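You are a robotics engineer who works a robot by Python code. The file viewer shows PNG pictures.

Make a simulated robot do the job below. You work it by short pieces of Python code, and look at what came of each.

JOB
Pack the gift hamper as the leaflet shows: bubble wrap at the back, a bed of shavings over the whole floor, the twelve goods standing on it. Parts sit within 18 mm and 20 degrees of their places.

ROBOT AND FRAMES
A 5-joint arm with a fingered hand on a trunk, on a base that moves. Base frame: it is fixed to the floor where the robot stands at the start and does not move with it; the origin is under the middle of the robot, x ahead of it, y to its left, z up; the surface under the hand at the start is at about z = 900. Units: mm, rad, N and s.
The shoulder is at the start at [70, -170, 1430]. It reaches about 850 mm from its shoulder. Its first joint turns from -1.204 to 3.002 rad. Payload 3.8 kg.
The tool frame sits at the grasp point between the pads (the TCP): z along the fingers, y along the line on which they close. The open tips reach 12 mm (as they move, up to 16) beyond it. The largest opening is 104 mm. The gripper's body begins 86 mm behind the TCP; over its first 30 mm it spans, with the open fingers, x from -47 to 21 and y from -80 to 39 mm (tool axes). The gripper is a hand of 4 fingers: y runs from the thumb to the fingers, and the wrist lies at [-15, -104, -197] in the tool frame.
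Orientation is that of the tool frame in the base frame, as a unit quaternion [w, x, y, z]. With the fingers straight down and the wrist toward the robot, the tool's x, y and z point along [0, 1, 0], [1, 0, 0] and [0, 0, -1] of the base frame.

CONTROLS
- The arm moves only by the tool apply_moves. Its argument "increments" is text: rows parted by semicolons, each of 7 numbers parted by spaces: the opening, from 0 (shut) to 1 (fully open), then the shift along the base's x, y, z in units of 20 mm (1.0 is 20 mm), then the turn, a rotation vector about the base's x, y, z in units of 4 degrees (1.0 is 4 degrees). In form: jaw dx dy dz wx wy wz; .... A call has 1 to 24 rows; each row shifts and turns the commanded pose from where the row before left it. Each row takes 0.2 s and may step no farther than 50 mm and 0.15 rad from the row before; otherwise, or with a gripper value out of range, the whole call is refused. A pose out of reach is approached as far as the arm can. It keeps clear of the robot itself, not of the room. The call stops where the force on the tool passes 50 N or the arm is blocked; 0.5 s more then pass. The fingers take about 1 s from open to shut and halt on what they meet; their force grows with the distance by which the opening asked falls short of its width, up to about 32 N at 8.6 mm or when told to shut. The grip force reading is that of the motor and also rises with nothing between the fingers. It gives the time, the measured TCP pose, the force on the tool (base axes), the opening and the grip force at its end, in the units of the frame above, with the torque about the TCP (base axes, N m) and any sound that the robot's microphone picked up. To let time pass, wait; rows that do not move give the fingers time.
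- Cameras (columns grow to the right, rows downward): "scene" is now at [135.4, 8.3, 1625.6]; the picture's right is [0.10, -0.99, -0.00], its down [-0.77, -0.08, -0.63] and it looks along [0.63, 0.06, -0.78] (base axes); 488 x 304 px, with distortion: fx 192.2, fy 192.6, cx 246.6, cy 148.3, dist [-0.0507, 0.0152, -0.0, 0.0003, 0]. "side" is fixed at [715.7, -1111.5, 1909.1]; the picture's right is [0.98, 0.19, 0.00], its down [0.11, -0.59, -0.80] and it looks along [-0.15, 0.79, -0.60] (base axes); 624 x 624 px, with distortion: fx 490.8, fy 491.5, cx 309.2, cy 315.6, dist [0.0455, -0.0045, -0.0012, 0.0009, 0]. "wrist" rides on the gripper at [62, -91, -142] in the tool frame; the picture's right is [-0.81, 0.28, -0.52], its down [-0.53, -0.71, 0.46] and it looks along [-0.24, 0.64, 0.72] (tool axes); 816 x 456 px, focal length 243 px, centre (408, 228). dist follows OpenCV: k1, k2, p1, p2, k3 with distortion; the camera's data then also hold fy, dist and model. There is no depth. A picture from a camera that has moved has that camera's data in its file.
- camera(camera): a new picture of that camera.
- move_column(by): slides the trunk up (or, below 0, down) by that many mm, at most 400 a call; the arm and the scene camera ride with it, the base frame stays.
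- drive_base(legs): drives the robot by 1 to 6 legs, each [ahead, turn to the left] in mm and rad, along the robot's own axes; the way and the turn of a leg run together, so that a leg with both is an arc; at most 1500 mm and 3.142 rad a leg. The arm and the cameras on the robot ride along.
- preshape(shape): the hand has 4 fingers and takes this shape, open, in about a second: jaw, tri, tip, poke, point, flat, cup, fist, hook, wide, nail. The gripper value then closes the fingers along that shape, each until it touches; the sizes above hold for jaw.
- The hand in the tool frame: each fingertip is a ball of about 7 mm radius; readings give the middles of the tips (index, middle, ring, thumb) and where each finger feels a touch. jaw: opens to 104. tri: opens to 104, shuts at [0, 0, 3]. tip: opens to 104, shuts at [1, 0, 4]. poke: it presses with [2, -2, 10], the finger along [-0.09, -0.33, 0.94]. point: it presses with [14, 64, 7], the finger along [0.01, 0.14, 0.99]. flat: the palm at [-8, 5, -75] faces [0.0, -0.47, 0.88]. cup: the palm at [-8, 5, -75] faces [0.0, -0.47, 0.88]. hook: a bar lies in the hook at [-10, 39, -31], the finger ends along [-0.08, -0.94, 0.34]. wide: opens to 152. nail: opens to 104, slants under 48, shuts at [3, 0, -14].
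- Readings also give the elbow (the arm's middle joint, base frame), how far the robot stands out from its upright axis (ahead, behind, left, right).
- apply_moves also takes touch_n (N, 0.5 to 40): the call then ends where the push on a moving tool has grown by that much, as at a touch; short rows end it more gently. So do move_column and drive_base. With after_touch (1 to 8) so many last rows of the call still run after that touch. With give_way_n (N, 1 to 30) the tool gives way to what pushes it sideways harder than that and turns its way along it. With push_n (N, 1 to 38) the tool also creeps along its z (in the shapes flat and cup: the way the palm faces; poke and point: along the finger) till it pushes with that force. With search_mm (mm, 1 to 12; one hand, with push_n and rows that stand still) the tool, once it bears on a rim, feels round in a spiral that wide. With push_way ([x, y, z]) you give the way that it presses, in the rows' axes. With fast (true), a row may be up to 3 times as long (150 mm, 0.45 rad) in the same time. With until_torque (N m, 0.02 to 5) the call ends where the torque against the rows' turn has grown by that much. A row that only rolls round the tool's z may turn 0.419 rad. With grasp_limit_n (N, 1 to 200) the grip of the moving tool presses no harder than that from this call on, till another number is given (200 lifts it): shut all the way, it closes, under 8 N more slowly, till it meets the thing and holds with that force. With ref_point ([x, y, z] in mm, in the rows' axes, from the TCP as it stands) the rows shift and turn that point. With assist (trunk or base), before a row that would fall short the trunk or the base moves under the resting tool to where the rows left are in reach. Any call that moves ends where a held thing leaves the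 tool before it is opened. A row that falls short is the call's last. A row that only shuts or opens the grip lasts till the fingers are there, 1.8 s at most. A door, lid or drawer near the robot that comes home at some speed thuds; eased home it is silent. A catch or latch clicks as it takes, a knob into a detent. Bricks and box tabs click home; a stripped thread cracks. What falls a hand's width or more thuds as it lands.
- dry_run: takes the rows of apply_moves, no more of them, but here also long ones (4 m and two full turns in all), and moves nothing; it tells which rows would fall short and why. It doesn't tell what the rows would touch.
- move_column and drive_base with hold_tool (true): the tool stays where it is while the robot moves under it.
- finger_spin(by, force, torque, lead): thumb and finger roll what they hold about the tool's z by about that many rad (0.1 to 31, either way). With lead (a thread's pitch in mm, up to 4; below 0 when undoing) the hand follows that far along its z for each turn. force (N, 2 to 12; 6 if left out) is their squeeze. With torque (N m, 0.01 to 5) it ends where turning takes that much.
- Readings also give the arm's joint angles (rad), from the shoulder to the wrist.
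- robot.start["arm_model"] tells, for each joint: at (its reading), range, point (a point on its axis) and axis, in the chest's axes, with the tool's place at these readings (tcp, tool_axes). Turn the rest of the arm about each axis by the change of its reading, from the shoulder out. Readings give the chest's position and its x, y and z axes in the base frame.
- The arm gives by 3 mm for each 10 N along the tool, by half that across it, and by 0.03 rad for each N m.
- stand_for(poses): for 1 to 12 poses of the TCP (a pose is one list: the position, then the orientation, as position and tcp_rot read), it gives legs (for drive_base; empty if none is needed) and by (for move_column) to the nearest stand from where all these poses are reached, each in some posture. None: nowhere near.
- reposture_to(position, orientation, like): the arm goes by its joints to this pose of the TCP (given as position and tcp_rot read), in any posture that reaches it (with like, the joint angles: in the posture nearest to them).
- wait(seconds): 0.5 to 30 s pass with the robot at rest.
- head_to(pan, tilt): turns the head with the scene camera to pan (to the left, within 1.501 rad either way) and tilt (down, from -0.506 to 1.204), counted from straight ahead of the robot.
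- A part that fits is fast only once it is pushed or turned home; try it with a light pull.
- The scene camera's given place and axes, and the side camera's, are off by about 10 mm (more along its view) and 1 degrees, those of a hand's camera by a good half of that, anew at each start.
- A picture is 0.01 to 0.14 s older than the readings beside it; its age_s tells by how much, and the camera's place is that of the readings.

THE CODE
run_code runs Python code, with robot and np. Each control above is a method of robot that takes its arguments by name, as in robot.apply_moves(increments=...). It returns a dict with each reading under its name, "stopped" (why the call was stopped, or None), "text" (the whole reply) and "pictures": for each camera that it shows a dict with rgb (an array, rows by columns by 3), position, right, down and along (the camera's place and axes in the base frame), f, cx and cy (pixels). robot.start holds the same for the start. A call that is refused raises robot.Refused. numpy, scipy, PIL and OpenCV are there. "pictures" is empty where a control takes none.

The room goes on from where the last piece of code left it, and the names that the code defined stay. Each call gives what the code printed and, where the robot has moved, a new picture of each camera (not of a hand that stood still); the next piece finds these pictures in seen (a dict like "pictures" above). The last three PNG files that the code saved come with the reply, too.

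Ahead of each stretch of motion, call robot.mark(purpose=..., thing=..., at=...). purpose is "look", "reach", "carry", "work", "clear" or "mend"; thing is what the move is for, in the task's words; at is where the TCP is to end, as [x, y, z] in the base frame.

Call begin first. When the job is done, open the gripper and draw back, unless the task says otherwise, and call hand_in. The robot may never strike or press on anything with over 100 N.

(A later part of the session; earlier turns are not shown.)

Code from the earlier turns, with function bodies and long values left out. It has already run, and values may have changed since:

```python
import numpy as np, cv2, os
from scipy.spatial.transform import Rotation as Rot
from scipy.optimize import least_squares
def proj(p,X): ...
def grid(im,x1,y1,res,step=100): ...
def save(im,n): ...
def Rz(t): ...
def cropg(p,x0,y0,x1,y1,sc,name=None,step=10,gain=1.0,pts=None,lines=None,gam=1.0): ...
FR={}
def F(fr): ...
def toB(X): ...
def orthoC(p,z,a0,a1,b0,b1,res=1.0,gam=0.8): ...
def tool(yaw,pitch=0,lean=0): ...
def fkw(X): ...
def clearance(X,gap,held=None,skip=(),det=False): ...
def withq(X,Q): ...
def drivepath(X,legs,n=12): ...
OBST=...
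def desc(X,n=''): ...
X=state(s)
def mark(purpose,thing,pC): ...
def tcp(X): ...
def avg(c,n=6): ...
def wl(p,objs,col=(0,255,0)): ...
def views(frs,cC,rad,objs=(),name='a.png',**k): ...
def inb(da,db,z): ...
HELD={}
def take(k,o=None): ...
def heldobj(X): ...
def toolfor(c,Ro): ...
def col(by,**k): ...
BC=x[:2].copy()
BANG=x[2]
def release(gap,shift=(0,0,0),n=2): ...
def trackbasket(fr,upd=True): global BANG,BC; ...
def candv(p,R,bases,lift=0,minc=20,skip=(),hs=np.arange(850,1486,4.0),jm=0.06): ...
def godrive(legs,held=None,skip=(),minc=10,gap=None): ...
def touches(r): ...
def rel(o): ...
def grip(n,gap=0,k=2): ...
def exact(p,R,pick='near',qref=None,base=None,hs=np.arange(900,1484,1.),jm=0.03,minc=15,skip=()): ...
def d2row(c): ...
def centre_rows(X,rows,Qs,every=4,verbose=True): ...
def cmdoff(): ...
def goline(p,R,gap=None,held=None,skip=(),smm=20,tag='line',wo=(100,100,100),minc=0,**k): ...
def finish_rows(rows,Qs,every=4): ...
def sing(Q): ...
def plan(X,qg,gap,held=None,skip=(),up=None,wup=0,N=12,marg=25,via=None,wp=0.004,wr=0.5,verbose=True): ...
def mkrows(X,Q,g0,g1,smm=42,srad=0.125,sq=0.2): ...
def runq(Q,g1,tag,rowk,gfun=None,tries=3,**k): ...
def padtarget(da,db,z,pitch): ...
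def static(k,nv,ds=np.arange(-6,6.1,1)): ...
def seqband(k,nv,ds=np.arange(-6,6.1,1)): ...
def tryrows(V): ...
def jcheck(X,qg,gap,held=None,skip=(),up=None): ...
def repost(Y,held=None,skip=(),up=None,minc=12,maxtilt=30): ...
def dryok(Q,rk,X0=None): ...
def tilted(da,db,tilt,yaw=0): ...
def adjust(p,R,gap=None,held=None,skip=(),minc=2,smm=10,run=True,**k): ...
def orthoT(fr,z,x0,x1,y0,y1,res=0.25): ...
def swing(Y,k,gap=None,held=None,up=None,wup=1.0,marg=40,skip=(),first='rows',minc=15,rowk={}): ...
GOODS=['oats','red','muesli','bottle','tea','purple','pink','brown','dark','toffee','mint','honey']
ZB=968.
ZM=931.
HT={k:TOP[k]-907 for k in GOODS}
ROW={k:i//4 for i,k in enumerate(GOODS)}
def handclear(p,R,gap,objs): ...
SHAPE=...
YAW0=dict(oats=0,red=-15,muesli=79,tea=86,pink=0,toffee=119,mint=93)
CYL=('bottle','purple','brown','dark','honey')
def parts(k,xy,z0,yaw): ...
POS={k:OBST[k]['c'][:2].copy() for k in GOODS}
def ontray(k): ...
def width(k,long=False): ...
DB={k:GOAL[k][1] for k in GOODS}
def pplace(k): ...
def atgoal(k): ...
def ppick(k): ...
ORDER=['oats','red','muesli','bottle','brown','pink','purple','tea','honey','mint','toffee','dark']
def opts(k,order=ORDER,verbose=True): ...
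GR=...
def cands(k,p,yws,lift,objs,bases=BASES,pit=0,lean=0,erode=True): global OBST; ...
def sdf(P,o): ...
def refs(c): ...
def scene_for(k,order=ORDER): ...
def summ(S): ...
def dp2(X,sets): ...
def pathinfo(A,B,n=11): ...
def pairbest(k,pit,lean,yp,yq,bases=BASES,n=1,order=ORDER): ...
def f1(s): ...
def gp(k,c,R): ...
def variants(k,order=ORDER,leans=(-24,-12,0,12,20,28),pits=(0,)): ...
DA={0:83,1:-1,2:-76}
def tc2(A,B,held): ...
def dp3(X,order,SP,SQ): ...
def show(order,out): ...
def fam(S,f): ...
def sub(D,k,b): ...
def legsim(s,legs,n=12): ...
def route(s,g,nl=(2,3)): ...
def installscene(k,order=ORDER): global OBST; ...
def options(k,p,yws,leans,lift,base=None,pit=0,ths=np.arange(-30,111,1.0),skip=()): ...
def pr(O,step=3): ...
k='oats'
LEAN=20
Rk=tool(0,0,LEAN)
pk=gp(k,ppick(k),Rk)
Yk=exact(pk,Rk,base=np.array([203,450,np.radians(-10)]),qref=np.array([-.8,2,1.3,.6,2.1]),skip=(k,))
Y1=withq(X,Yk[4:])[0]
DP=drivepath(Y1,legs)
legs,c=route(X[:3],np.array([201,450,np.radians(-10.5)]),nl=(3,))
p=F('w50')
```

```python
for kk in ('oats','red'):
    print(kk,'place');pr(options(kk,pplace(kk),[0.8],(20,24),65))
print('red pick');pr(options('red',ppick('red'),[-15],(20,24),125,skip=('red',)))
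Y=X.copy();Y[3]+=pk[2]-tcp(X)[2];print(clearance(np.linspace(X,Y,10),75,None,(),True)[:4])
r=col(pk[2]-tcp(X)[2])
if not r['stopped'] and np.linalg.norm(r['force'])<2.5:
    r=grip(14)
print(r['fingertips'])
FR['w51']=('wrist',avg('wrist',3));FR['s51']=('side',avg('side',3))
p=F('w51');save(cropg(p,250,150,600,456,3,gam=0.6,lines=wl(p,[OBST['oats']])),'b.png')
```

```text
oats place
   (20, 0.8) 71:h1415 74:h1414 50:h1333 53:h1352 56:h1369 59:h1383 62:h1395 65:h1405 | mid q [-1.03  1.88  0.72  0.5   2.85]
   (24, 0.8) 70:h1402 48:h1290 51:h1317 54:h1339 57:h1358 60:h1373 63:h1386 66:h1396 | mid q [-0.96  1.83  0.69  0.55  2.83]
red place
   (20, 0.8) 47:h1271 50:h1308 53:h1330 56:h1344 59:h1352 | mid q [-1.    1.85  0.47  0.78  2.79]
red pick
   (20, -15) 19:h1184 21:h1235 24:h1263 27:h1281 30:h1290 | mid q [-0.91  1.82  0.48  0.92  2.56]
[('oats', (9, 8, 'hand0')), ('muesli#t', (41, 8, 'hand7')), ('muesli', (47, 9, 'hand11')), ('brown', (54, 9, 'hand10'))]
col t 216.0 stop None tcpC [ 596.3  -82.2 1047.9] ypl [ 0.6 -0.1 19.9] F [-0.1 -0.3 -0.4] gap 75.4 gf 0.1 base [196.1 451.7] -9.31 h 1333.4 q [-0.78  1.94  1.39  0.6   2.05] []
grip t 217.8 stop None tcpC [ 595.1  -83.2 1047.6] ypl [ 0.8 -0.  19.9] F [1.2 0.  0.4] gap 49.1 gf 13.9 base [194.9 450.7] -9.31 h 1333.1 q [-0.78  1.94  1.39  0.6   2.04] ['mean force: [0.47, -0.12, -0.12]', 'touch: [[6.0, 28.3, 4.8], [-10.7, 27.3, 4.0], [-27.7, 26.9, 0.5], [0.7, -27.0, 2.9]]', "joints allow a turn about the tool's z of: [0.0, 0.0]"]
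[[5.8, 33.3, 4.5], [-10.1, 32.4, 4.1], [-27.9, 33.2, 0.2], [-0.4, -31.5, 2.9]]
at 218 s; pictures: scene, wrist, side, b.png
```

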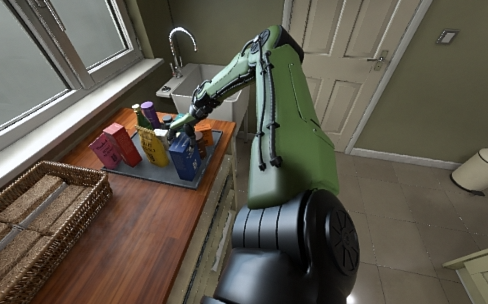

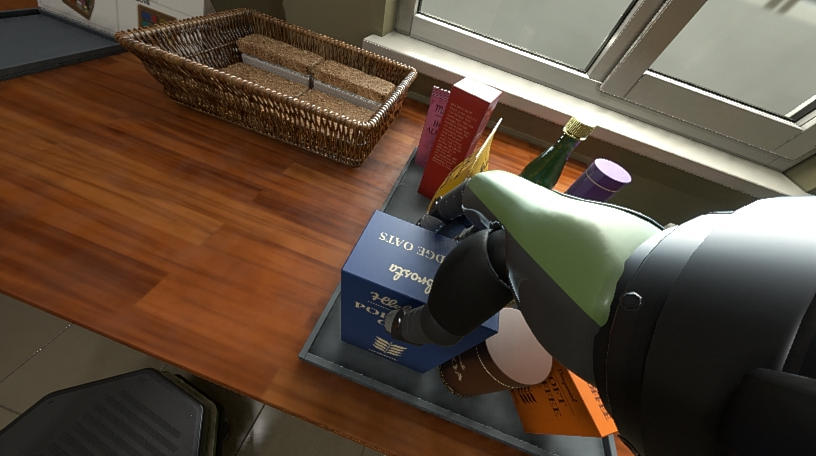

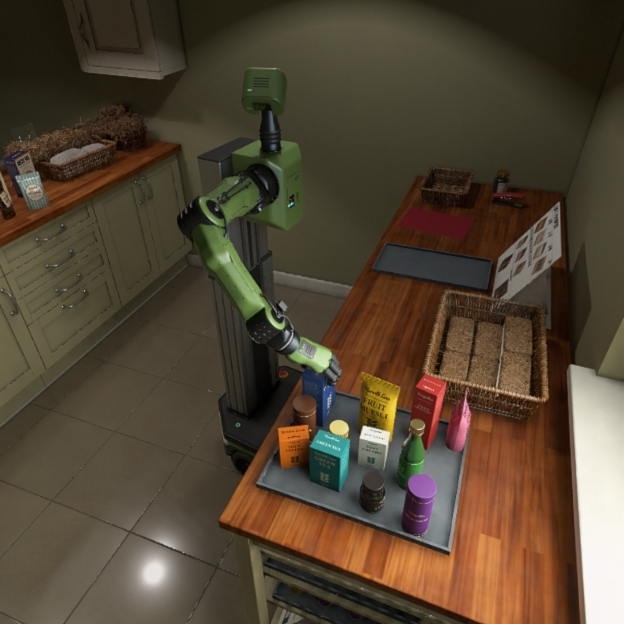

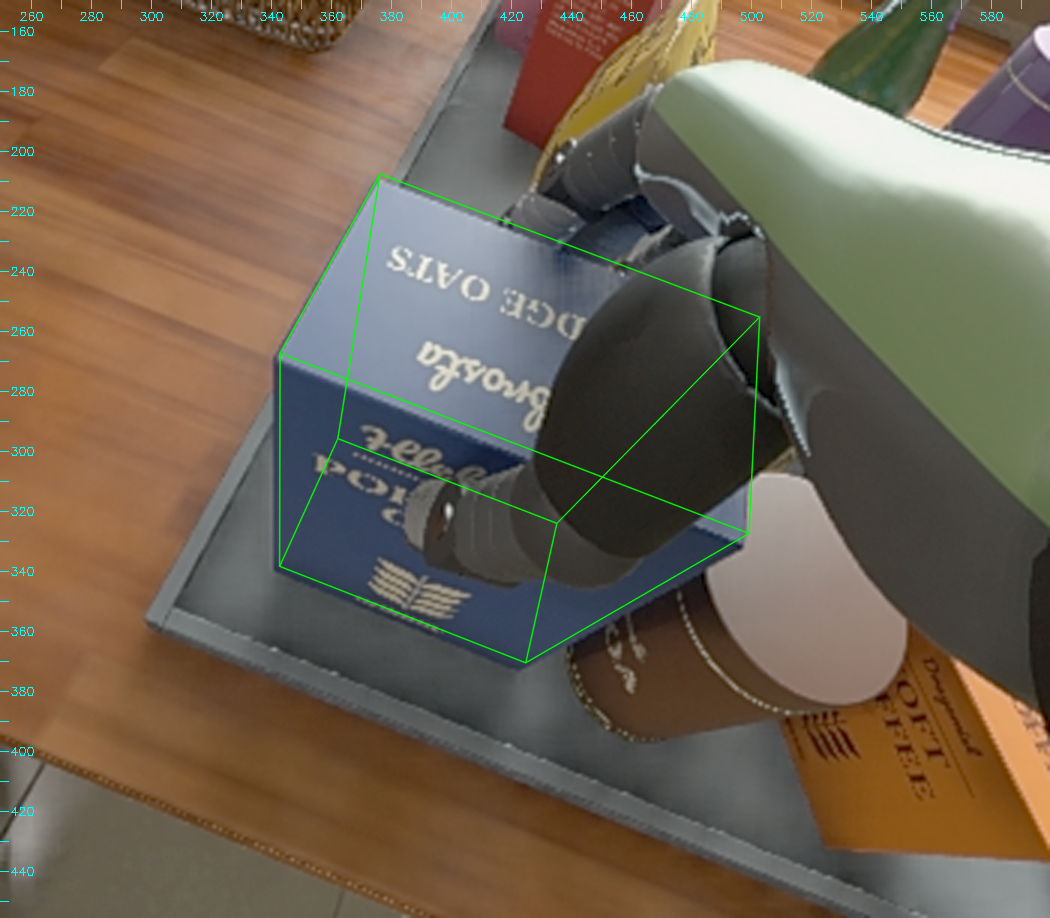

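```python
def hold(k,r,dxy=(0,0),yaw=None):
    """the good as held: model pose, centred between the touch points"""
    T=touches(r);tf=[t for t in T[:3] if t is not None];p,R,_=fkw(X);p=p[0];R=R[0]
    yf=np.mean([t[1] for t in tf[:2]]);yt=T[3][1];print('width',round(yf-yt,1),'mid',round((yf+yt)/2,1))
    c=np.r_[POS[k]+dxy,907+HT[k]/2];l=R.T@(c-p);print('model offset along the closing line',l[1].round(1));c[:2]+=R[:2,1]*((yf+yt)/2-l[1])
    for j in (k,k+'#t'): OBST.pop(j,None)
    o=dict(k='c' if k in CYL else 'b',c=c,h=np.array([*SHAPE[k],HT[k]/2]),R=Rz(np.radians(YAW0.get(k,0) if yaw is None else yaw)))
    take(k,o)
def target(k,da=None,db=None,yaw=0.0,dz=0.0):
    """tool pose that stands the held good on its place; yaw: of the good's thin side in the basket"""
    c=inb(pplace_da(k) if da is None else da,DB[k] if db is None else db,(ZB if ROW[k]==0 else ZM)+HT[k]/2+dz)
    return toolfor(c,Rz(BANG+np.radians(yaw)))
def pplace_da(k): return DA[ROW[k]]-(3 if k=='pink' else 0)
def thetas(p,R,ths=np.arange(-30,111,1.0),lift=0,skip=()):
    S=candv(p,R,np.array([[X[0],X[1],np.radians(t)] for t in ths]),lift=lift,minc=12,jm=0.04,skip=skip,hs=np.arange(850,1486,2.0))
    S=S[(S[:,4]<-0.2)&(S[:,6]>0.34)];return S[np.argsort(S[:,2])]
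def withh(Y,h): Y=Y.copy();Y[3]=h;return Y
k='oats';hold(k,r,dxy=(0,0.8))
pp,Rp=target(k);S=thetas(pp,Rp,lift=60)
for s in S[::2]: print(np.degrees(s[2]).round(),s[3].round(),s[4:].round(2))
mark('carry','porridge oats box',pp)
r=col(125)
print(r['fingertips'],touches(r))
FR['w52']=('wrist',avg('wrist',3));FR['s52']=('side',avg('side',3));o=heldobj(X)
p=F('w52');save(cropg(p,250,150,600,456,3,gam=0.6,lines=wl(p,[o])),'b.png');views(['s52'],o['c'],150,[o])
```

```text
width 54.8 mid 0.4
model offset along the closing line 2.0
held oats [-25.6   0.4  50.7] 30
46.0 1300.0 [-1.03  2.13  0.73  0.57  2.96]
48.0 1317.0 [-1.03  2.08  0.74  0.54  2.93]
50.0 1333.0 [-1.03  2.02  0.74  0.52  2.91]
52.0 1346.0 [-1.03  1.97  0.74  0.51  2.88]
54.0 1358.0 [-1.03  1.92  0.73  0.5   2.86]
56.0 1369.0 [-1.03  1.86  0.72  0.5   2.84]
58.0 1379.0 [-1.02  1.81  0.7   0.5   2.81]
60.0 1388.0 [-1.02  1.76  0.68  0.5   2.79]
62.0 1396.0 [-1.01  1.71  0.65  0.51  2.77]
64.0 1403.0 [-1.01  1.67  0.62  0.53  2.75]
66.0 1409.0 [-1.01  1.62  0.59  0.54  2.74]
72.0 1419.0 [-0.98  1.5   0.45  0.62  2.69]
74.0 1418.0 [-0.98  1.46  0.39  0.66  2.68]
col t 219.8 stop None tcpC [ 594.7  -83.3 1171.5] ypl [ 0.6  0.  20. ] F [ 0.8  0.5 -4.3] gap 48.4 gf 14.1 base [194.9 450.3] -9.31 h 1457.2 q [-0.78  1.94  1.39  0.6   2.04] ['touch: [[6.4, 28.1, 4.4], [-11.4, 26.9, 3.1], [-27.5, 27.6, 0.1], [-0.1, -27.5, 2.7]]']
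[[5.9, 32.4, 4.5], [-10.7, 32.2, 4.5], [-28.8, 31.7, 0.2], [0.9, -33.0, 2.5]] [[6.4, 28.1, 4.4], [-11.4, 26.9, 3.1], [-27.5, 27.6, 0.1], [-0.1, -27.5, 2.7]]
s52 crop 258 291 5
at 220 s; pictures: scene, wrist, side, b.png, a.png
```

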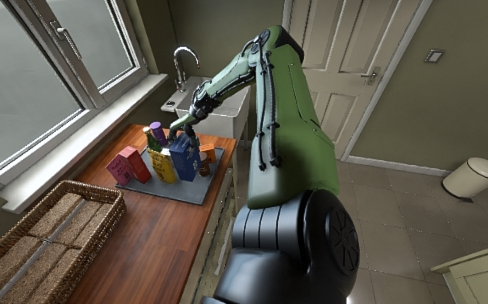

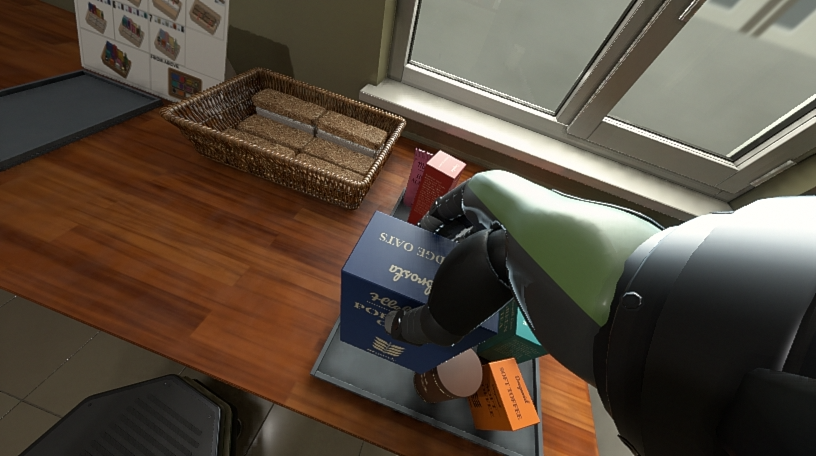

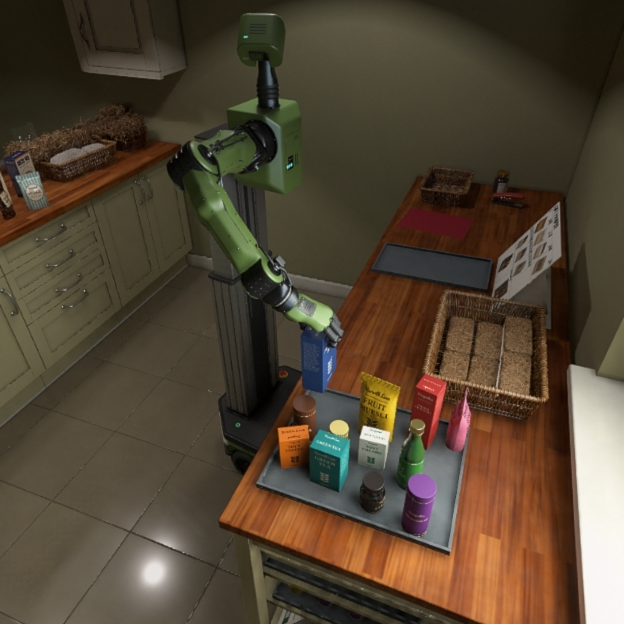

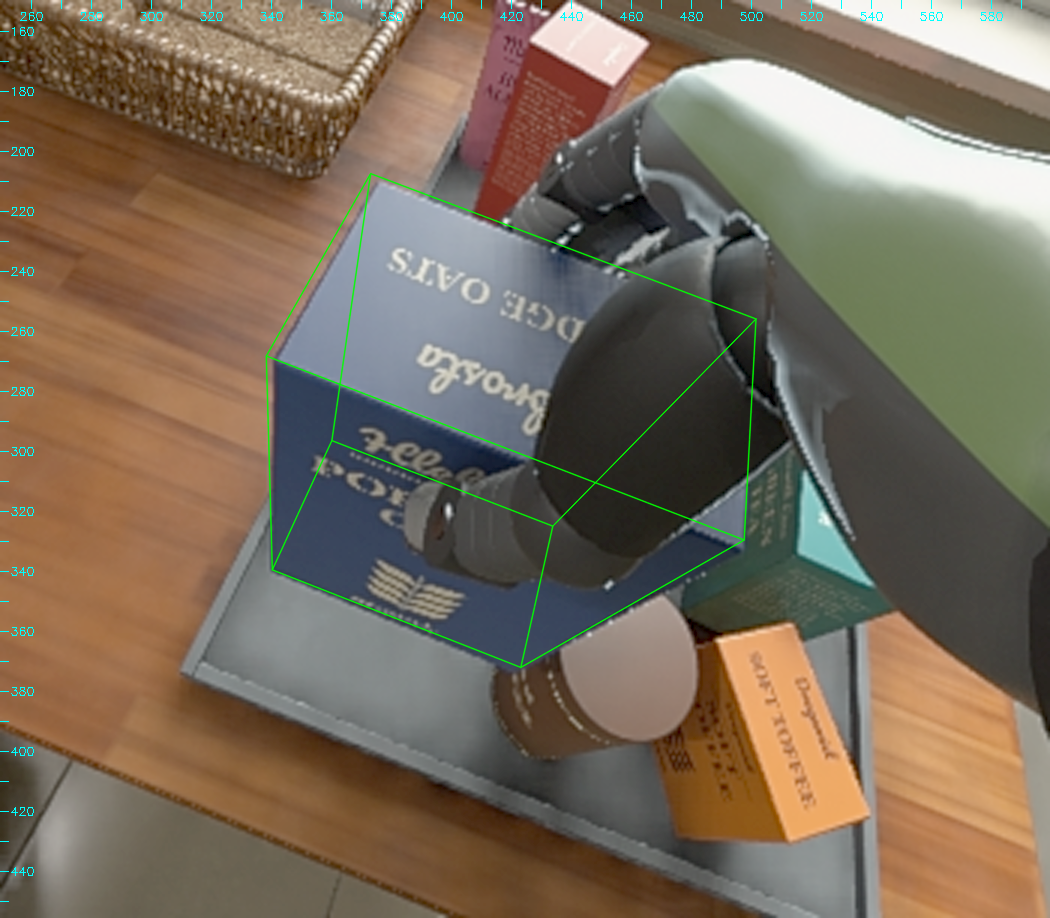

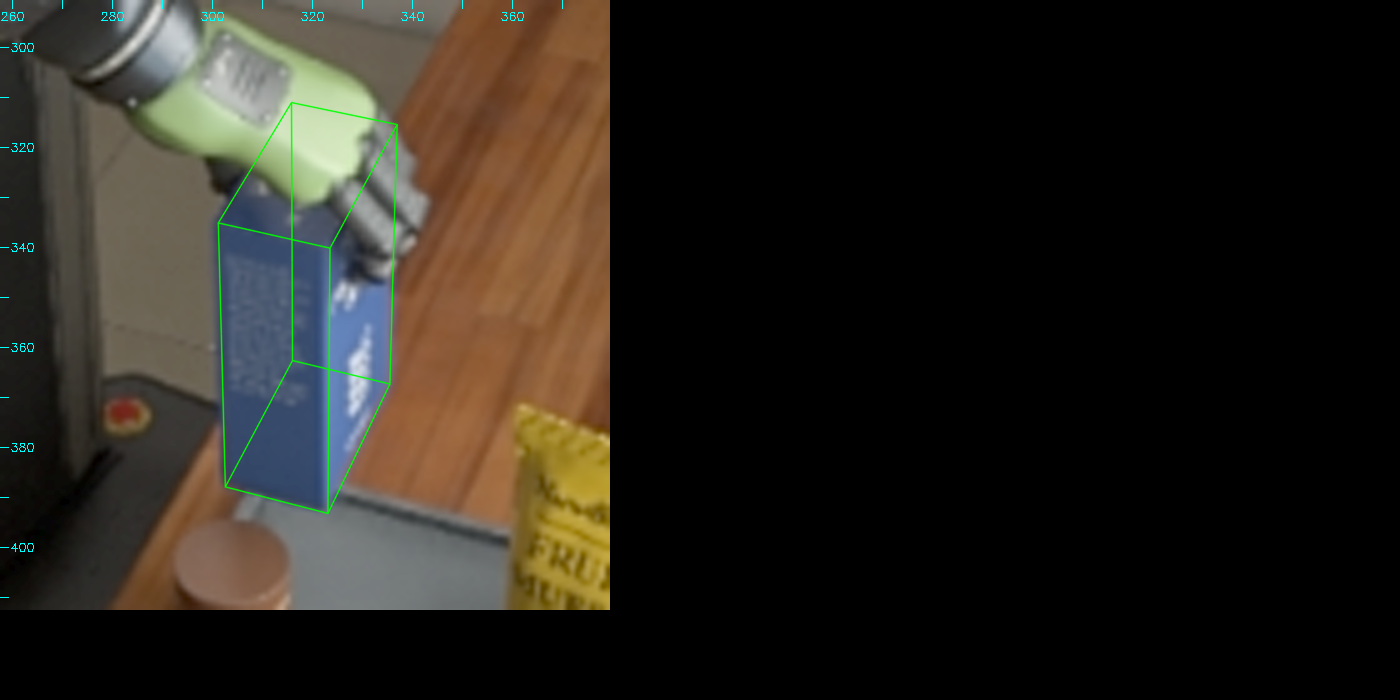

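```python
r=godrive([[0,np.radians(53)-X[2]]],held=HELD['S'])
Yp=exact(pp,Rp,minc=10,qref=np.array([-1,1.9,.7,.5,2.85]));desc(Yp,'place')
r=repost(Yp,held=HELD['S'],up=HELD['up'])
FR['w53']=('wrist',avg('wrist',3));FR['s53']=('side',avg('side',4));trackbasket('s53');o=heldobj(X);print(rel(o))
o2=dict(o);o2['c']=np.r_[o['c'][:2],ZB+HT[k]/2]
p=F('w53');save(cropg(p,200,130,600,456,3,gam=0.6,lines=wl(p,[o])+wl(p,[OBST['pBL']],(0,255,255))),'b.png');views(['s53'],o['c']-[0,0,50],170,[o,OBST['pBL']])
```

```text
drive [[0.0, 1.09]] a max 195.0 [('muesli', (23, 2, 'held')), ('brown', (23, 0, 'held')), ('basket#n', (25, 6, 'held'))]
drive t 223.1 stop None tcpC [ 856.1  556.1 1172. ] ypl [63.   0.  19.7] F [ 0.1  0.3 -4.1] gap 48.4 gf 14.8 base [197.  450.3] 52.96 h 1458.5 q [-0.78  1.94  1.39  0.59  2.04] ['touch: [[6.2, 28.2, 3.9], [-11.2, 28.3, 3.3], [-26.6, 27.5, 0.1], [-0.8, -27.2, 3.4]]']
place base [197. 450.] 53.0 h 1357.0 q [-1.03  1.94  0.76  0.49  2.87] tcp [1066.   392.2 1108.7] ypl [ 1.5  0.  20. ] elbow [ 699.  309. 1395.]
 joint line: len 273.0 dev 20.0 sink 3.0 tilt 4.1 [('basket#l', (23, 15, 'held')), ('basket#L', (29, 18, 'held')), ('leaflet', (56, 37, 'held')), ('basket#n', (57, 5, 'held'))]
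repost t 225.7 stop None tcpC [1065.8  394.3 1212. ] ypl [ 1.3  0.2 19.7] F [ 0.9  0.8 -4.6] gap 48.3 gf 13.7 base [197.4 453.2] 52.92 h 1464.3 q [-1.03  1.94  0.77  0.47  2.86] ['touch: [[5.5, 28.2, 4.4], [-10.6, 26.6, 3.9], [-27.3, 26.6, 0.4], [0.9, -26.6, 3.4]]']
   off by [-0.2  2.1  2. ] [-0.   -0.    0.01 -0.02 -0.  ]
basket s53 [985.7 264.4] 0.67 cost 26.0
(array([  82.3,  121.9, 1155.6]), array([-0.3, -0.2,  0.1]))
s53 crop 470 231 6
at 226 s; pictures: scene, wrist, side, b.png, a.png
```

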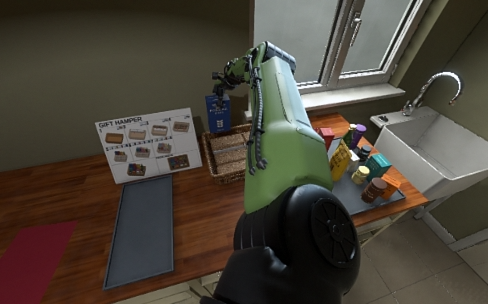

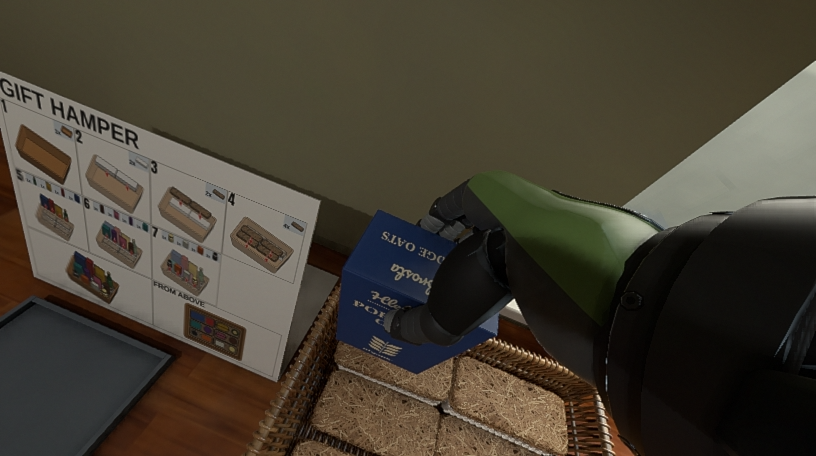

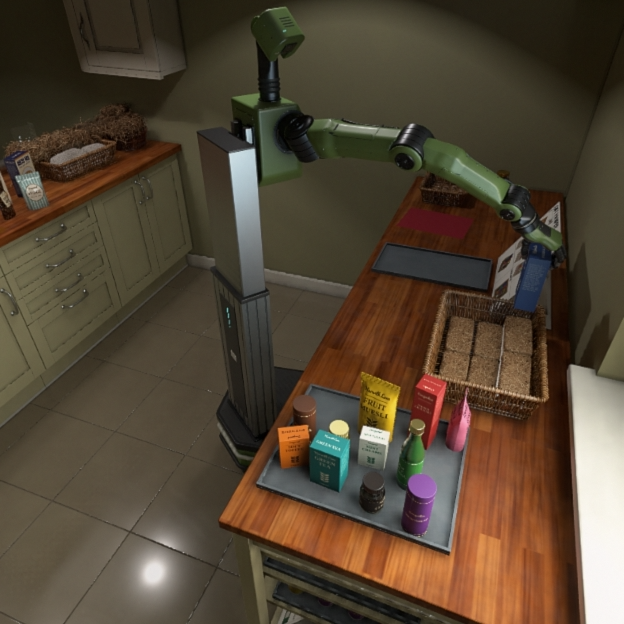

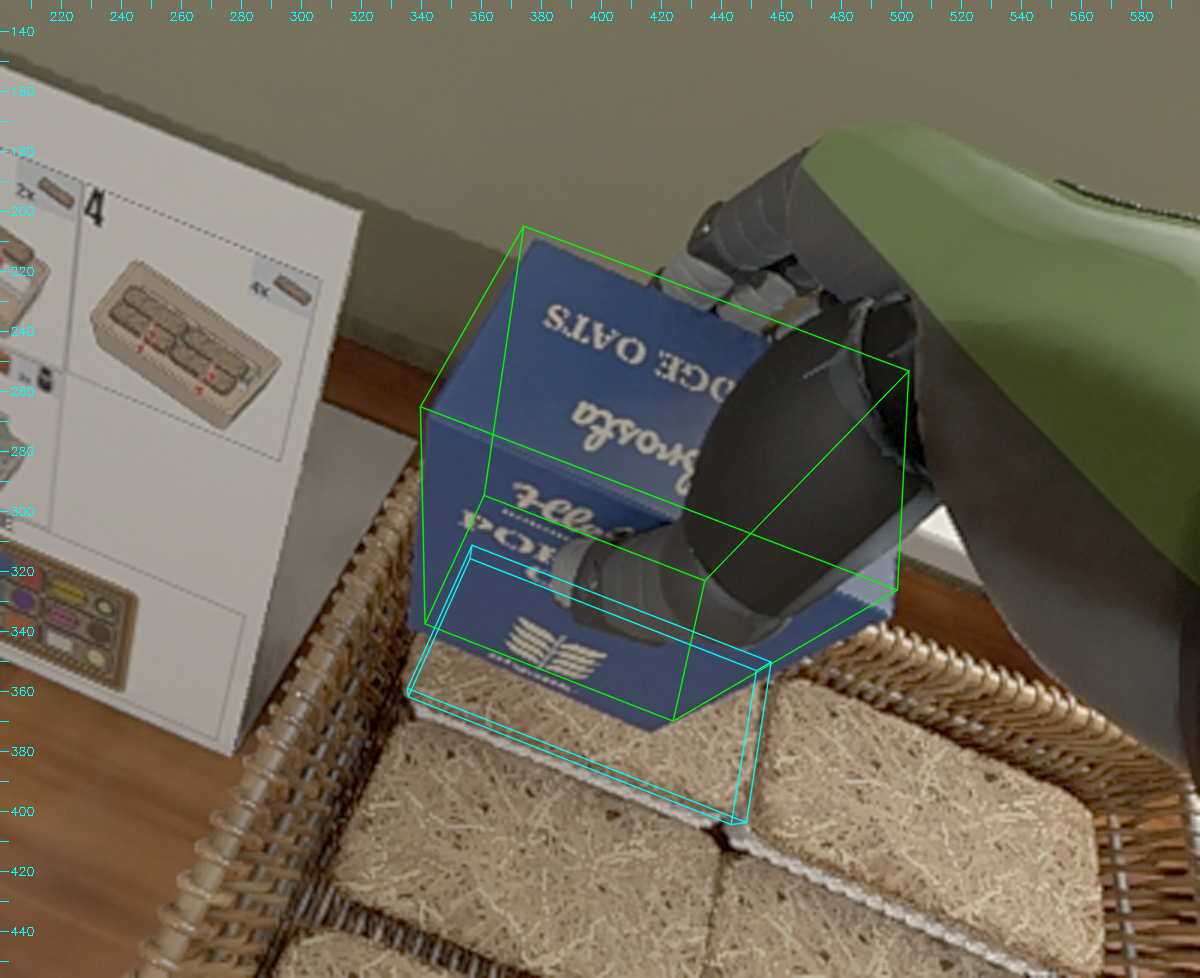

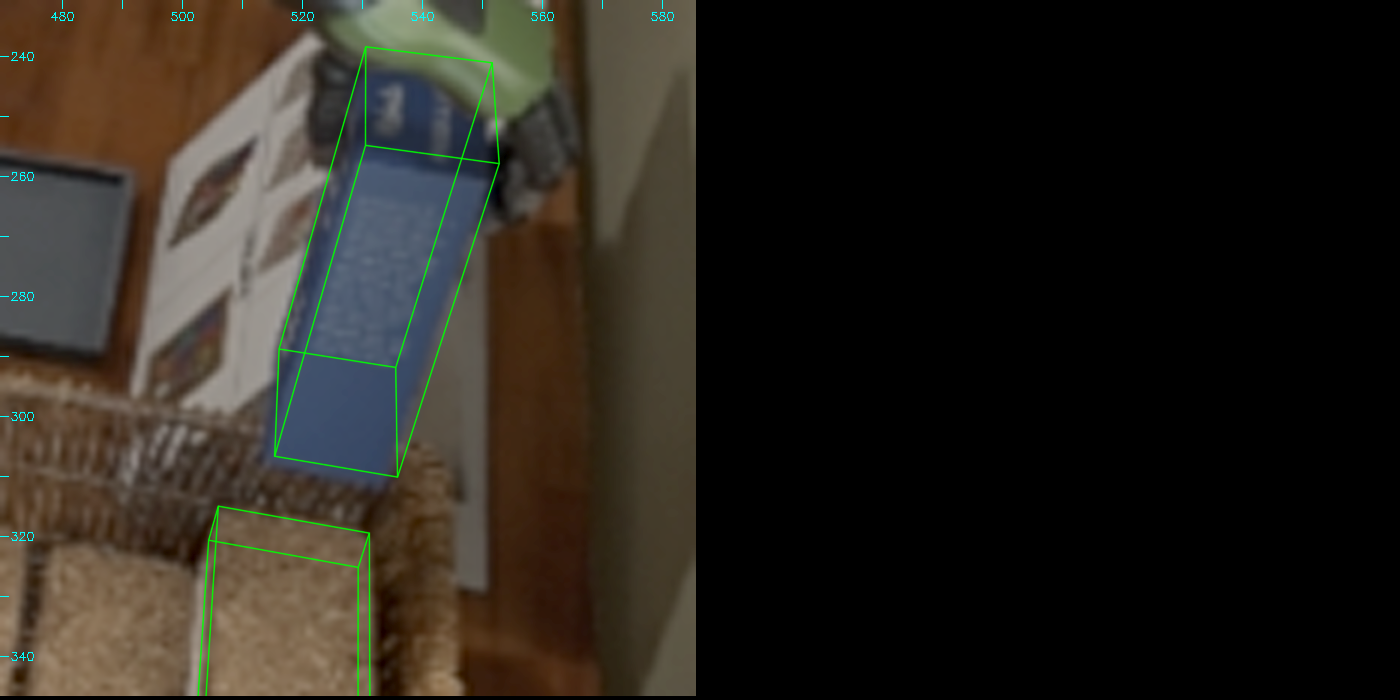

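```python
def fitbox(fr,o,obs,prior=0.02):
    p=F(fr);C=np.array([c for c,_ in obs],float)*o['h'];U=np.array([u for _,u in obs],float)
    def res(x):
        W=o['c']+x[:3]+C@(Rot.from_rotvec(x[3:]/100).as_matrix()@o['R']).T
        return np.r_[(proj(p,toB(W))-U).ravel(),prior*x]
    so=least_squares(res,np.zeros(6));x=so.x;print(fr,'shift',x[:3].round(1),'turn',np.degrees(x[3:]/100).round(1),'res',np.abs(so.fun[:-6]).max().round(1))
    n=dict(o);n['c']=o['c']+x[:3];n['R']=Rot.from_rotvec(x[3:]/100).as_matrix()@o['R'];return n
cs_=[(1,1,1),(-1,1,1),(-1,1,-1),(-1,-1,-1),(-1,-1,1)]
o51=dict(k='b',c=np.r_[595.5,-90.0,907+HT[k]/2],h=HELD['h'],R=Rz(0))
n51=fitbox('w51',o51,list(zip(cs_,np.array([(376,210),(341.3,268.7),(341.3,339.3),(424,373.3),(498.3,332)])-0.33)))
n53=fitbox('w53',o,list(zip(cs_,np.array([(378.3,210),(342.7,267.7),(336.3,339.3),(417,373.7),(497.7,335.7)])-0.33)))
print(rel(n53));B=np.array([[i,j,-1] for i in(-1,1) for j in(-1,1)])*n53['h']@n53['R'].T+n53['c'];print((B-np.r_[BC,0]).round(1))
```

```text
w51 shift [-0.4 -0.4 -0.3] turn [ 0.1  0.1 -0.8] res 0.7
w53 shift [-2.9  0.9 -3.7] turn [ 2.5  0.8 -1.4] res 0.8
(array([  79.4,  122.8, 1151.9]), array([ 2.2,  0.6, -1.4]))
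[[  49.4   77.7 1066.2]
 [  50.7  176.9 1070. ]
 [ 103.4   77.1 1065.6]
 [ 104.7  176.2 1069.4]]
at 226 s; pictures: none, as the robot has not moved
```

```python
def rehold(o):
    p,R,_=fkw(X);nm=HELD['name'];take(nm,o)
rehold(n53)
r=col(-98.5)
print(touches(r))
FR['w54']=('wrist',avg('wrist',3));FR['s54']=('side',avg('side',4));o=heldobj(X);print(rel(o))
p=F('w54');save(cropg(p,200,130,600,456,3,gam=0.6,lines=wl(p,[o])+wl(p,[OBST['pBL']],(0,255,255))),'b.png');views(['s54'],o['c']-[0,0,20],150,[o,OBST['pBL']])
```

```text
held oats [-26.   -2.5  54.5] 30
col t 227.3 stop None tcpC [1065.9  393.  1114.5] ypl [ 1.4  0.3 19.6] F [ 1.1  1.1 -0.8] gap 48.3 gf 14.5 base [196.7 452.6] 52.92 h 1365.2 q [-1.03  1.94  0.76  0.48  2.86] ['touch: [[6.0, 27.8, 3.5], [-11.6, 27.9, 4.4], [-26.8, 26.6, 1.3], [-0.7, -27.6, 3.5]]']
[[6.0, 27.8, 3.5], [-11.6, 27.9, 4.4], [-26.8, 26.6, 1.3], [-0.7, -27.6, 3.5]]
(array([  79.5,  121.5, 1054.4]), array([ 2.2,  0.6, -1.4]))
s54 crop 472 260 7
at 227 s; pictures: scene, wrist, side, b.png, a.png
```

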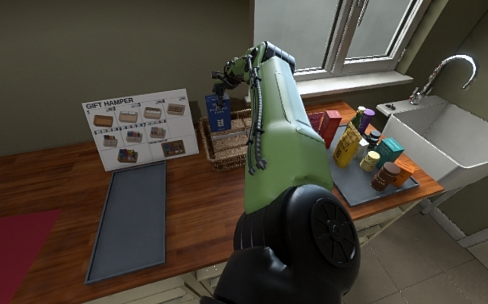

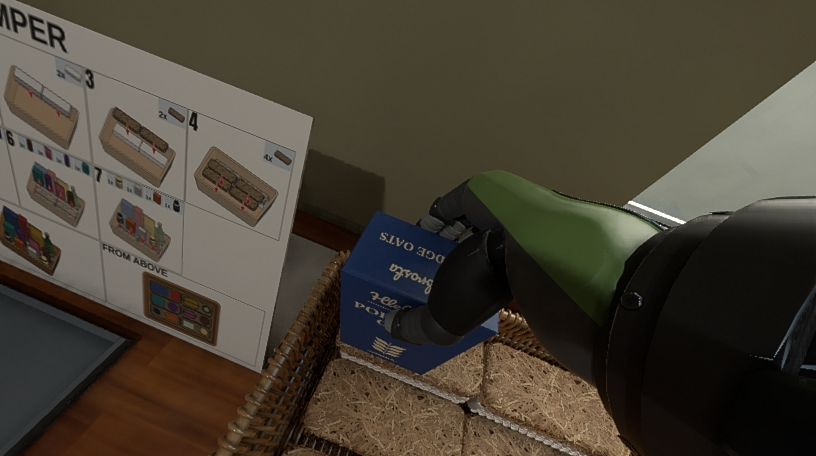

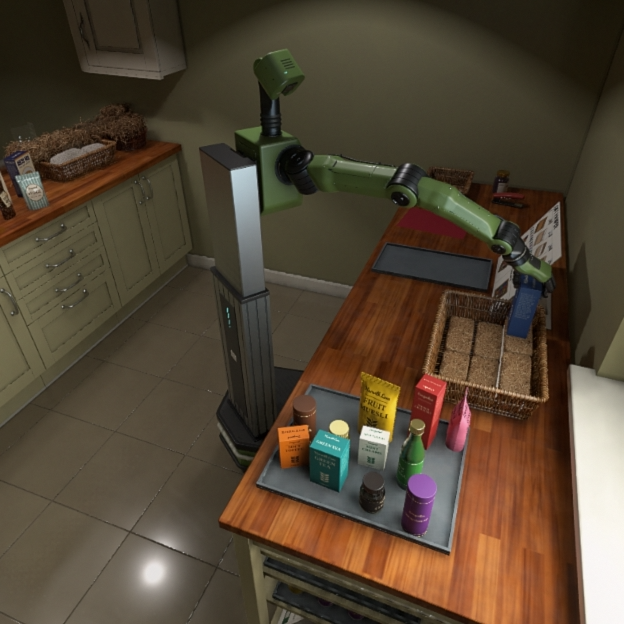

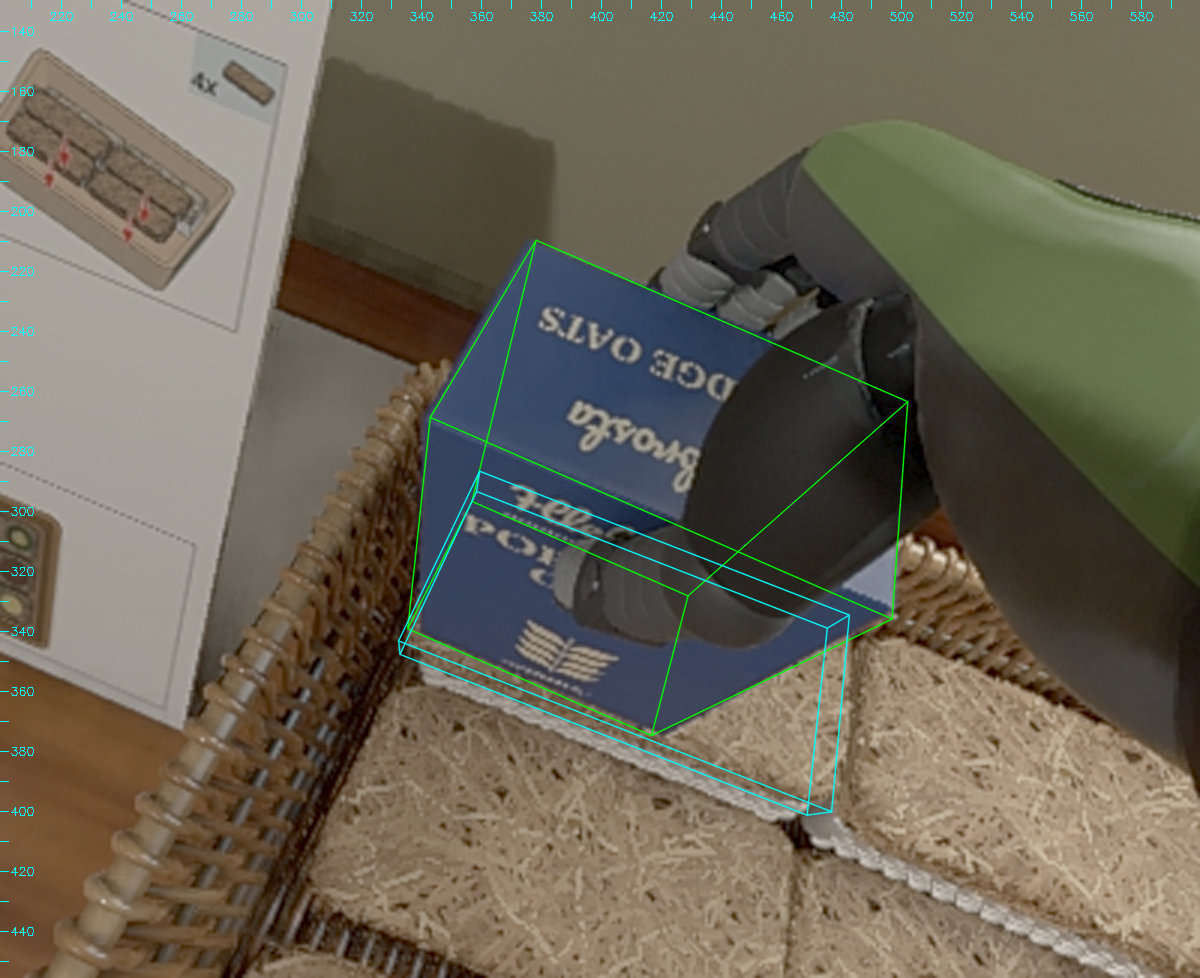

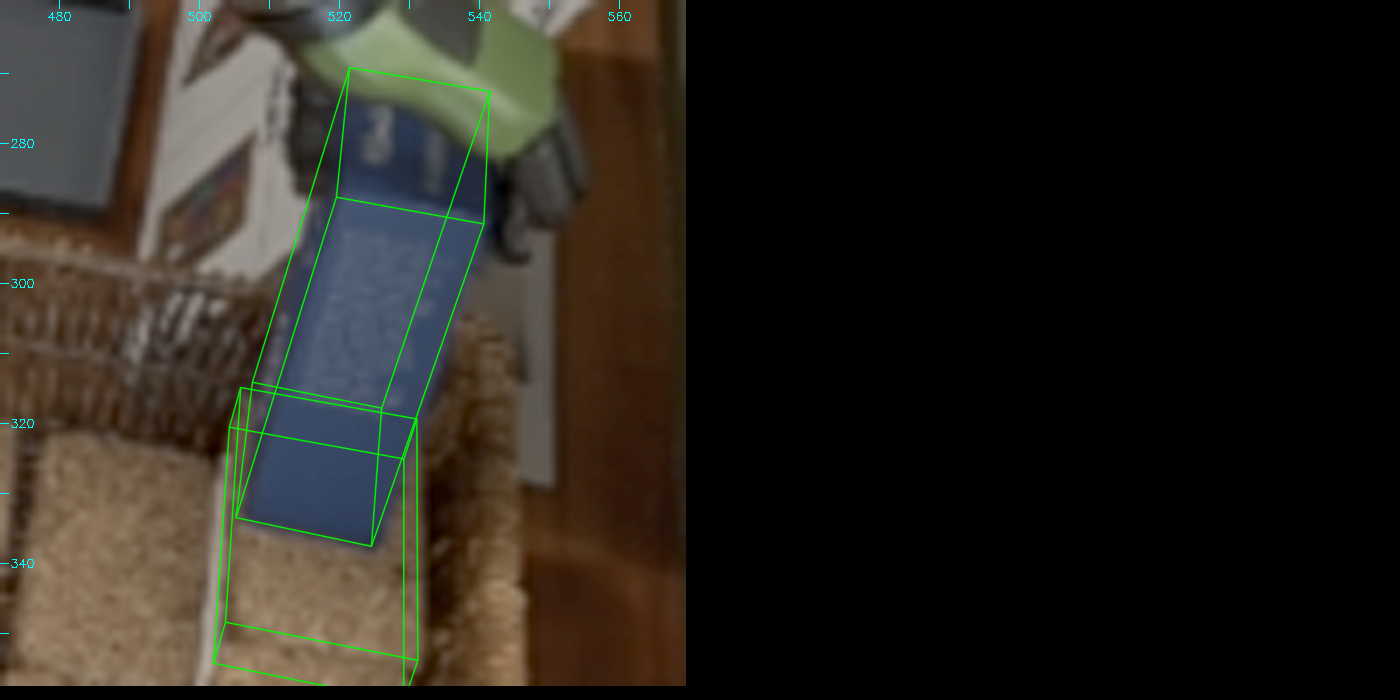

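```python
mark('clear','porridge oats box',tcp(X)+[0,0,62])
r=release(75)
r=col(62)
FR['w55']=('wrist',avg('wrist',3));FR['s55']=('side',avg('side',4));trackbasket('s55')
HELD.clear();PL={}
def setplaced(k,da,db,yaw=0):
    PL[k]=(da,db,yaw);OBST.update(parts(k,inb(da,db,0)[:2],ZB if ROW[k]==0 else ZM,np.degrees(BANG)+yaw))
setplaced('oats',81,121.5,-0.7)
p=F('w55');save(cropg(p,200,180,600,456,3,gam=0.6,lines=wl(p,[OBST['oats']])),'b.png');views(['s55'],OBST['oats']['c'],150,[OBST['oats']])
print('red place');pr(options('red',pplace('red'),[0.8],(12,16,20,24),65))
print('red pick');pr(options('red',ppick('red'),[-15],(12,16,20,24),125,skip=('red',)))
```

```text
open t 228.9 stop None tcpC [1064.4  392.8 1112.6] ypl [ 1.3  0.3 19.6] F [-0.3  0.6  0.2] gap 76.0 gf 0.1 base [195.3 452.1] 52.92 h 1363.9 q [-1.03  1.94  0.76  0.47  2.86] ['mean force: [0.24, 0.13, 0.42]', "joints allow a turn about the tool's z of: [0.0, 0.0]"]
col t 230.3 stop None tcpC [1065.9  392.  1174. ] ypl [ 1.5  0.1 19.8] F [-0.2  0.5  0.1] gap 76.0 gf 0.0 base [196.5 452.2] 52.92 h 1423.0 q [-1.03  1.94  0.75  0.48  2.86] []
basket s55 [985.8 264.5] 0.68 cost 27.5
s55 crop 473 254 7
red place
   (16, 0.8) 42:h1266 45:h1309 48:h1334 51:h1353 54:h1367 57:h1378 60:h1385 63:h1387 | mid q [-1.06  1.86  0.54  0.67  2.77]
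   (20, 0.8) 46:h1267 49:h1307 52:h1330 55:h1346 58:h1356 | mid q [-1.    1.84  0.48  0.76  2.78]
   (24, 0.8) 51:h1270 54:h1303 | mid q [-0.94  1.85  0.39  0.89  2.81]
red pick
   (12, -15) 10:h1134 12:h1233 15:h1268 18:h1294 21:h1315 24:h1332 27:h1346 30:h1357 | mid q [-1.    1.91  0.68  0.67  2.53]
   (16, -15) 14:h1148 16:h1235 19:h1268 22:h1292 25:h1311 28:h1324 31:h1333 | mid q [-0.95  1.83  0.59  0.78  2.52]
   (20, -15) 19:h1207 22:h1250 25:h1273 28:h1288 | mid q [-0.91  1.78  0.47  0.92  2.54]
at 230 s; pictures: scene, wrist, side, b.png, a.png
```

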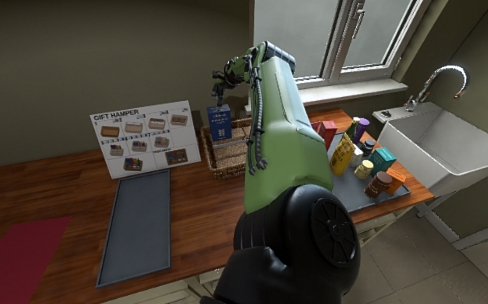

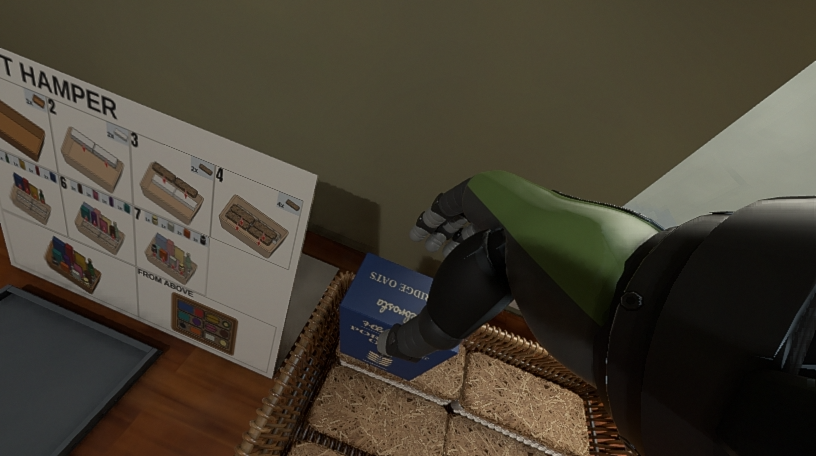

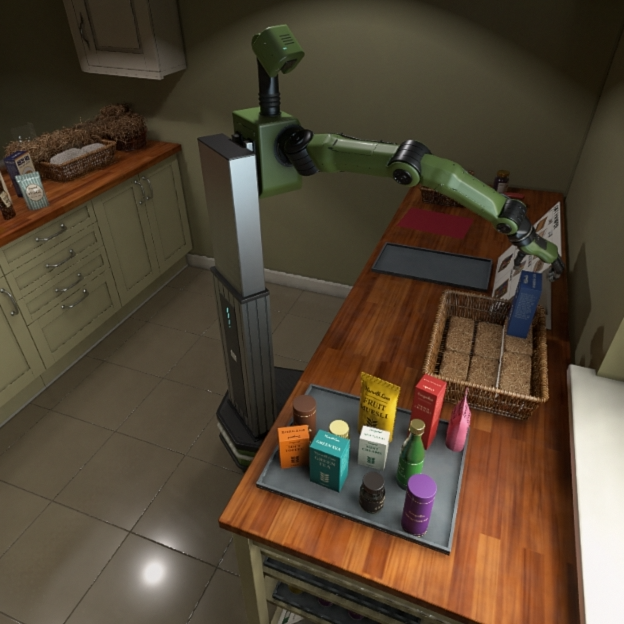

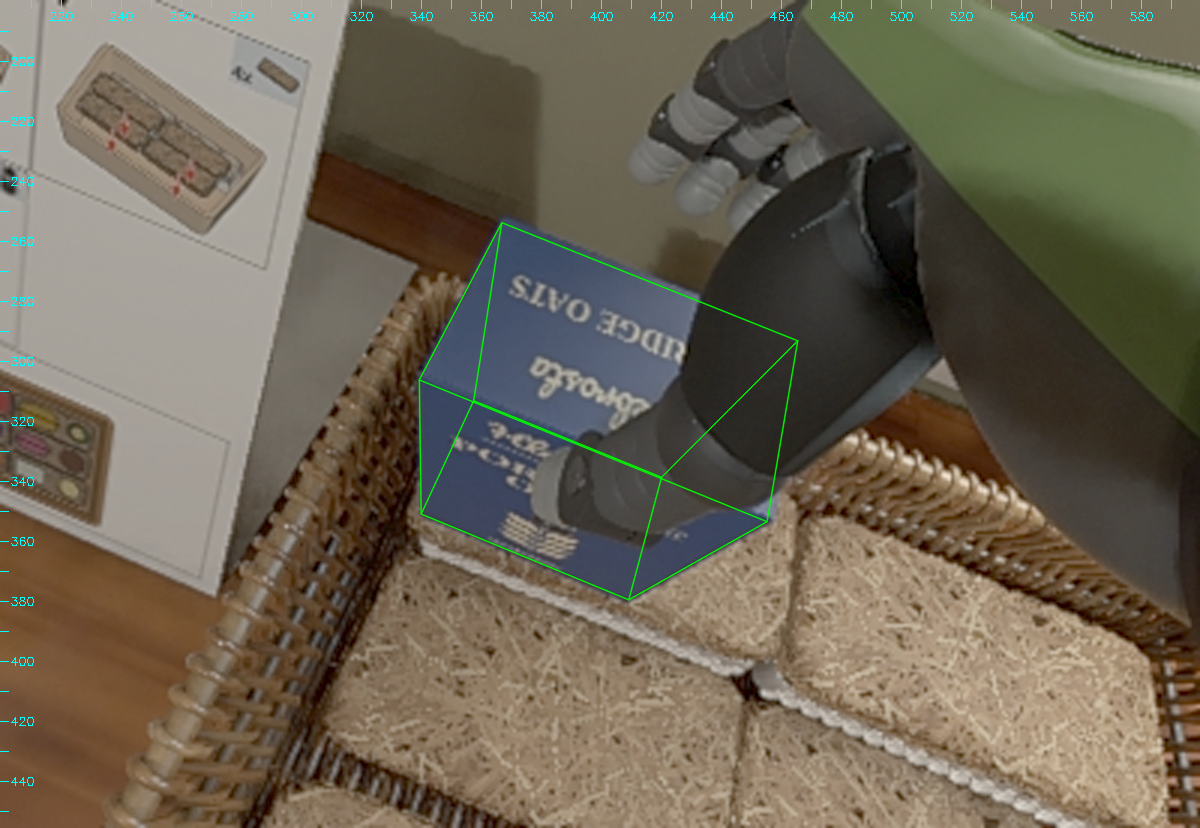

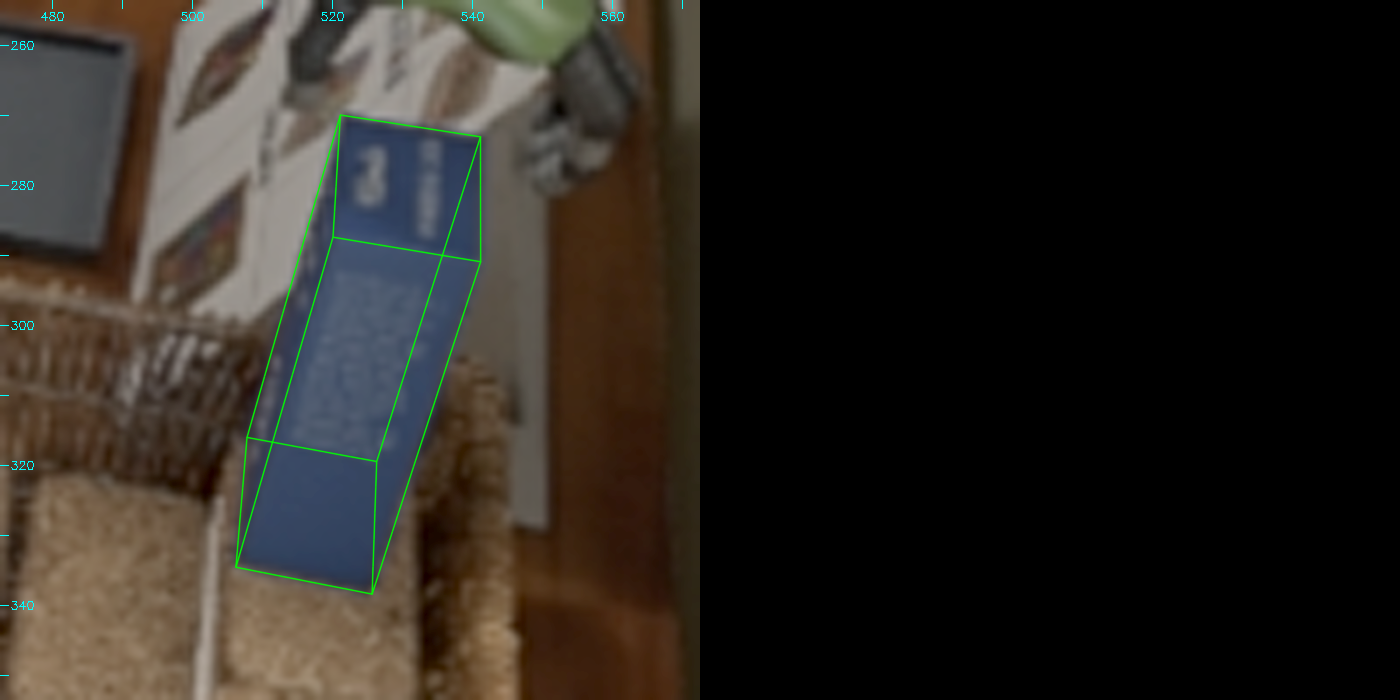

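```python
frs=['w50','w51','wrist20','sG']
views(frs,np.array([950,-50,1000.]),130,[],name='a.png')
```

```text
w50 crop 365 119 6
w51 crop 372 48 5
wrist20 crop 249 122 4
sG crop 409 357 6
at 230 s; pictures: a.png
```

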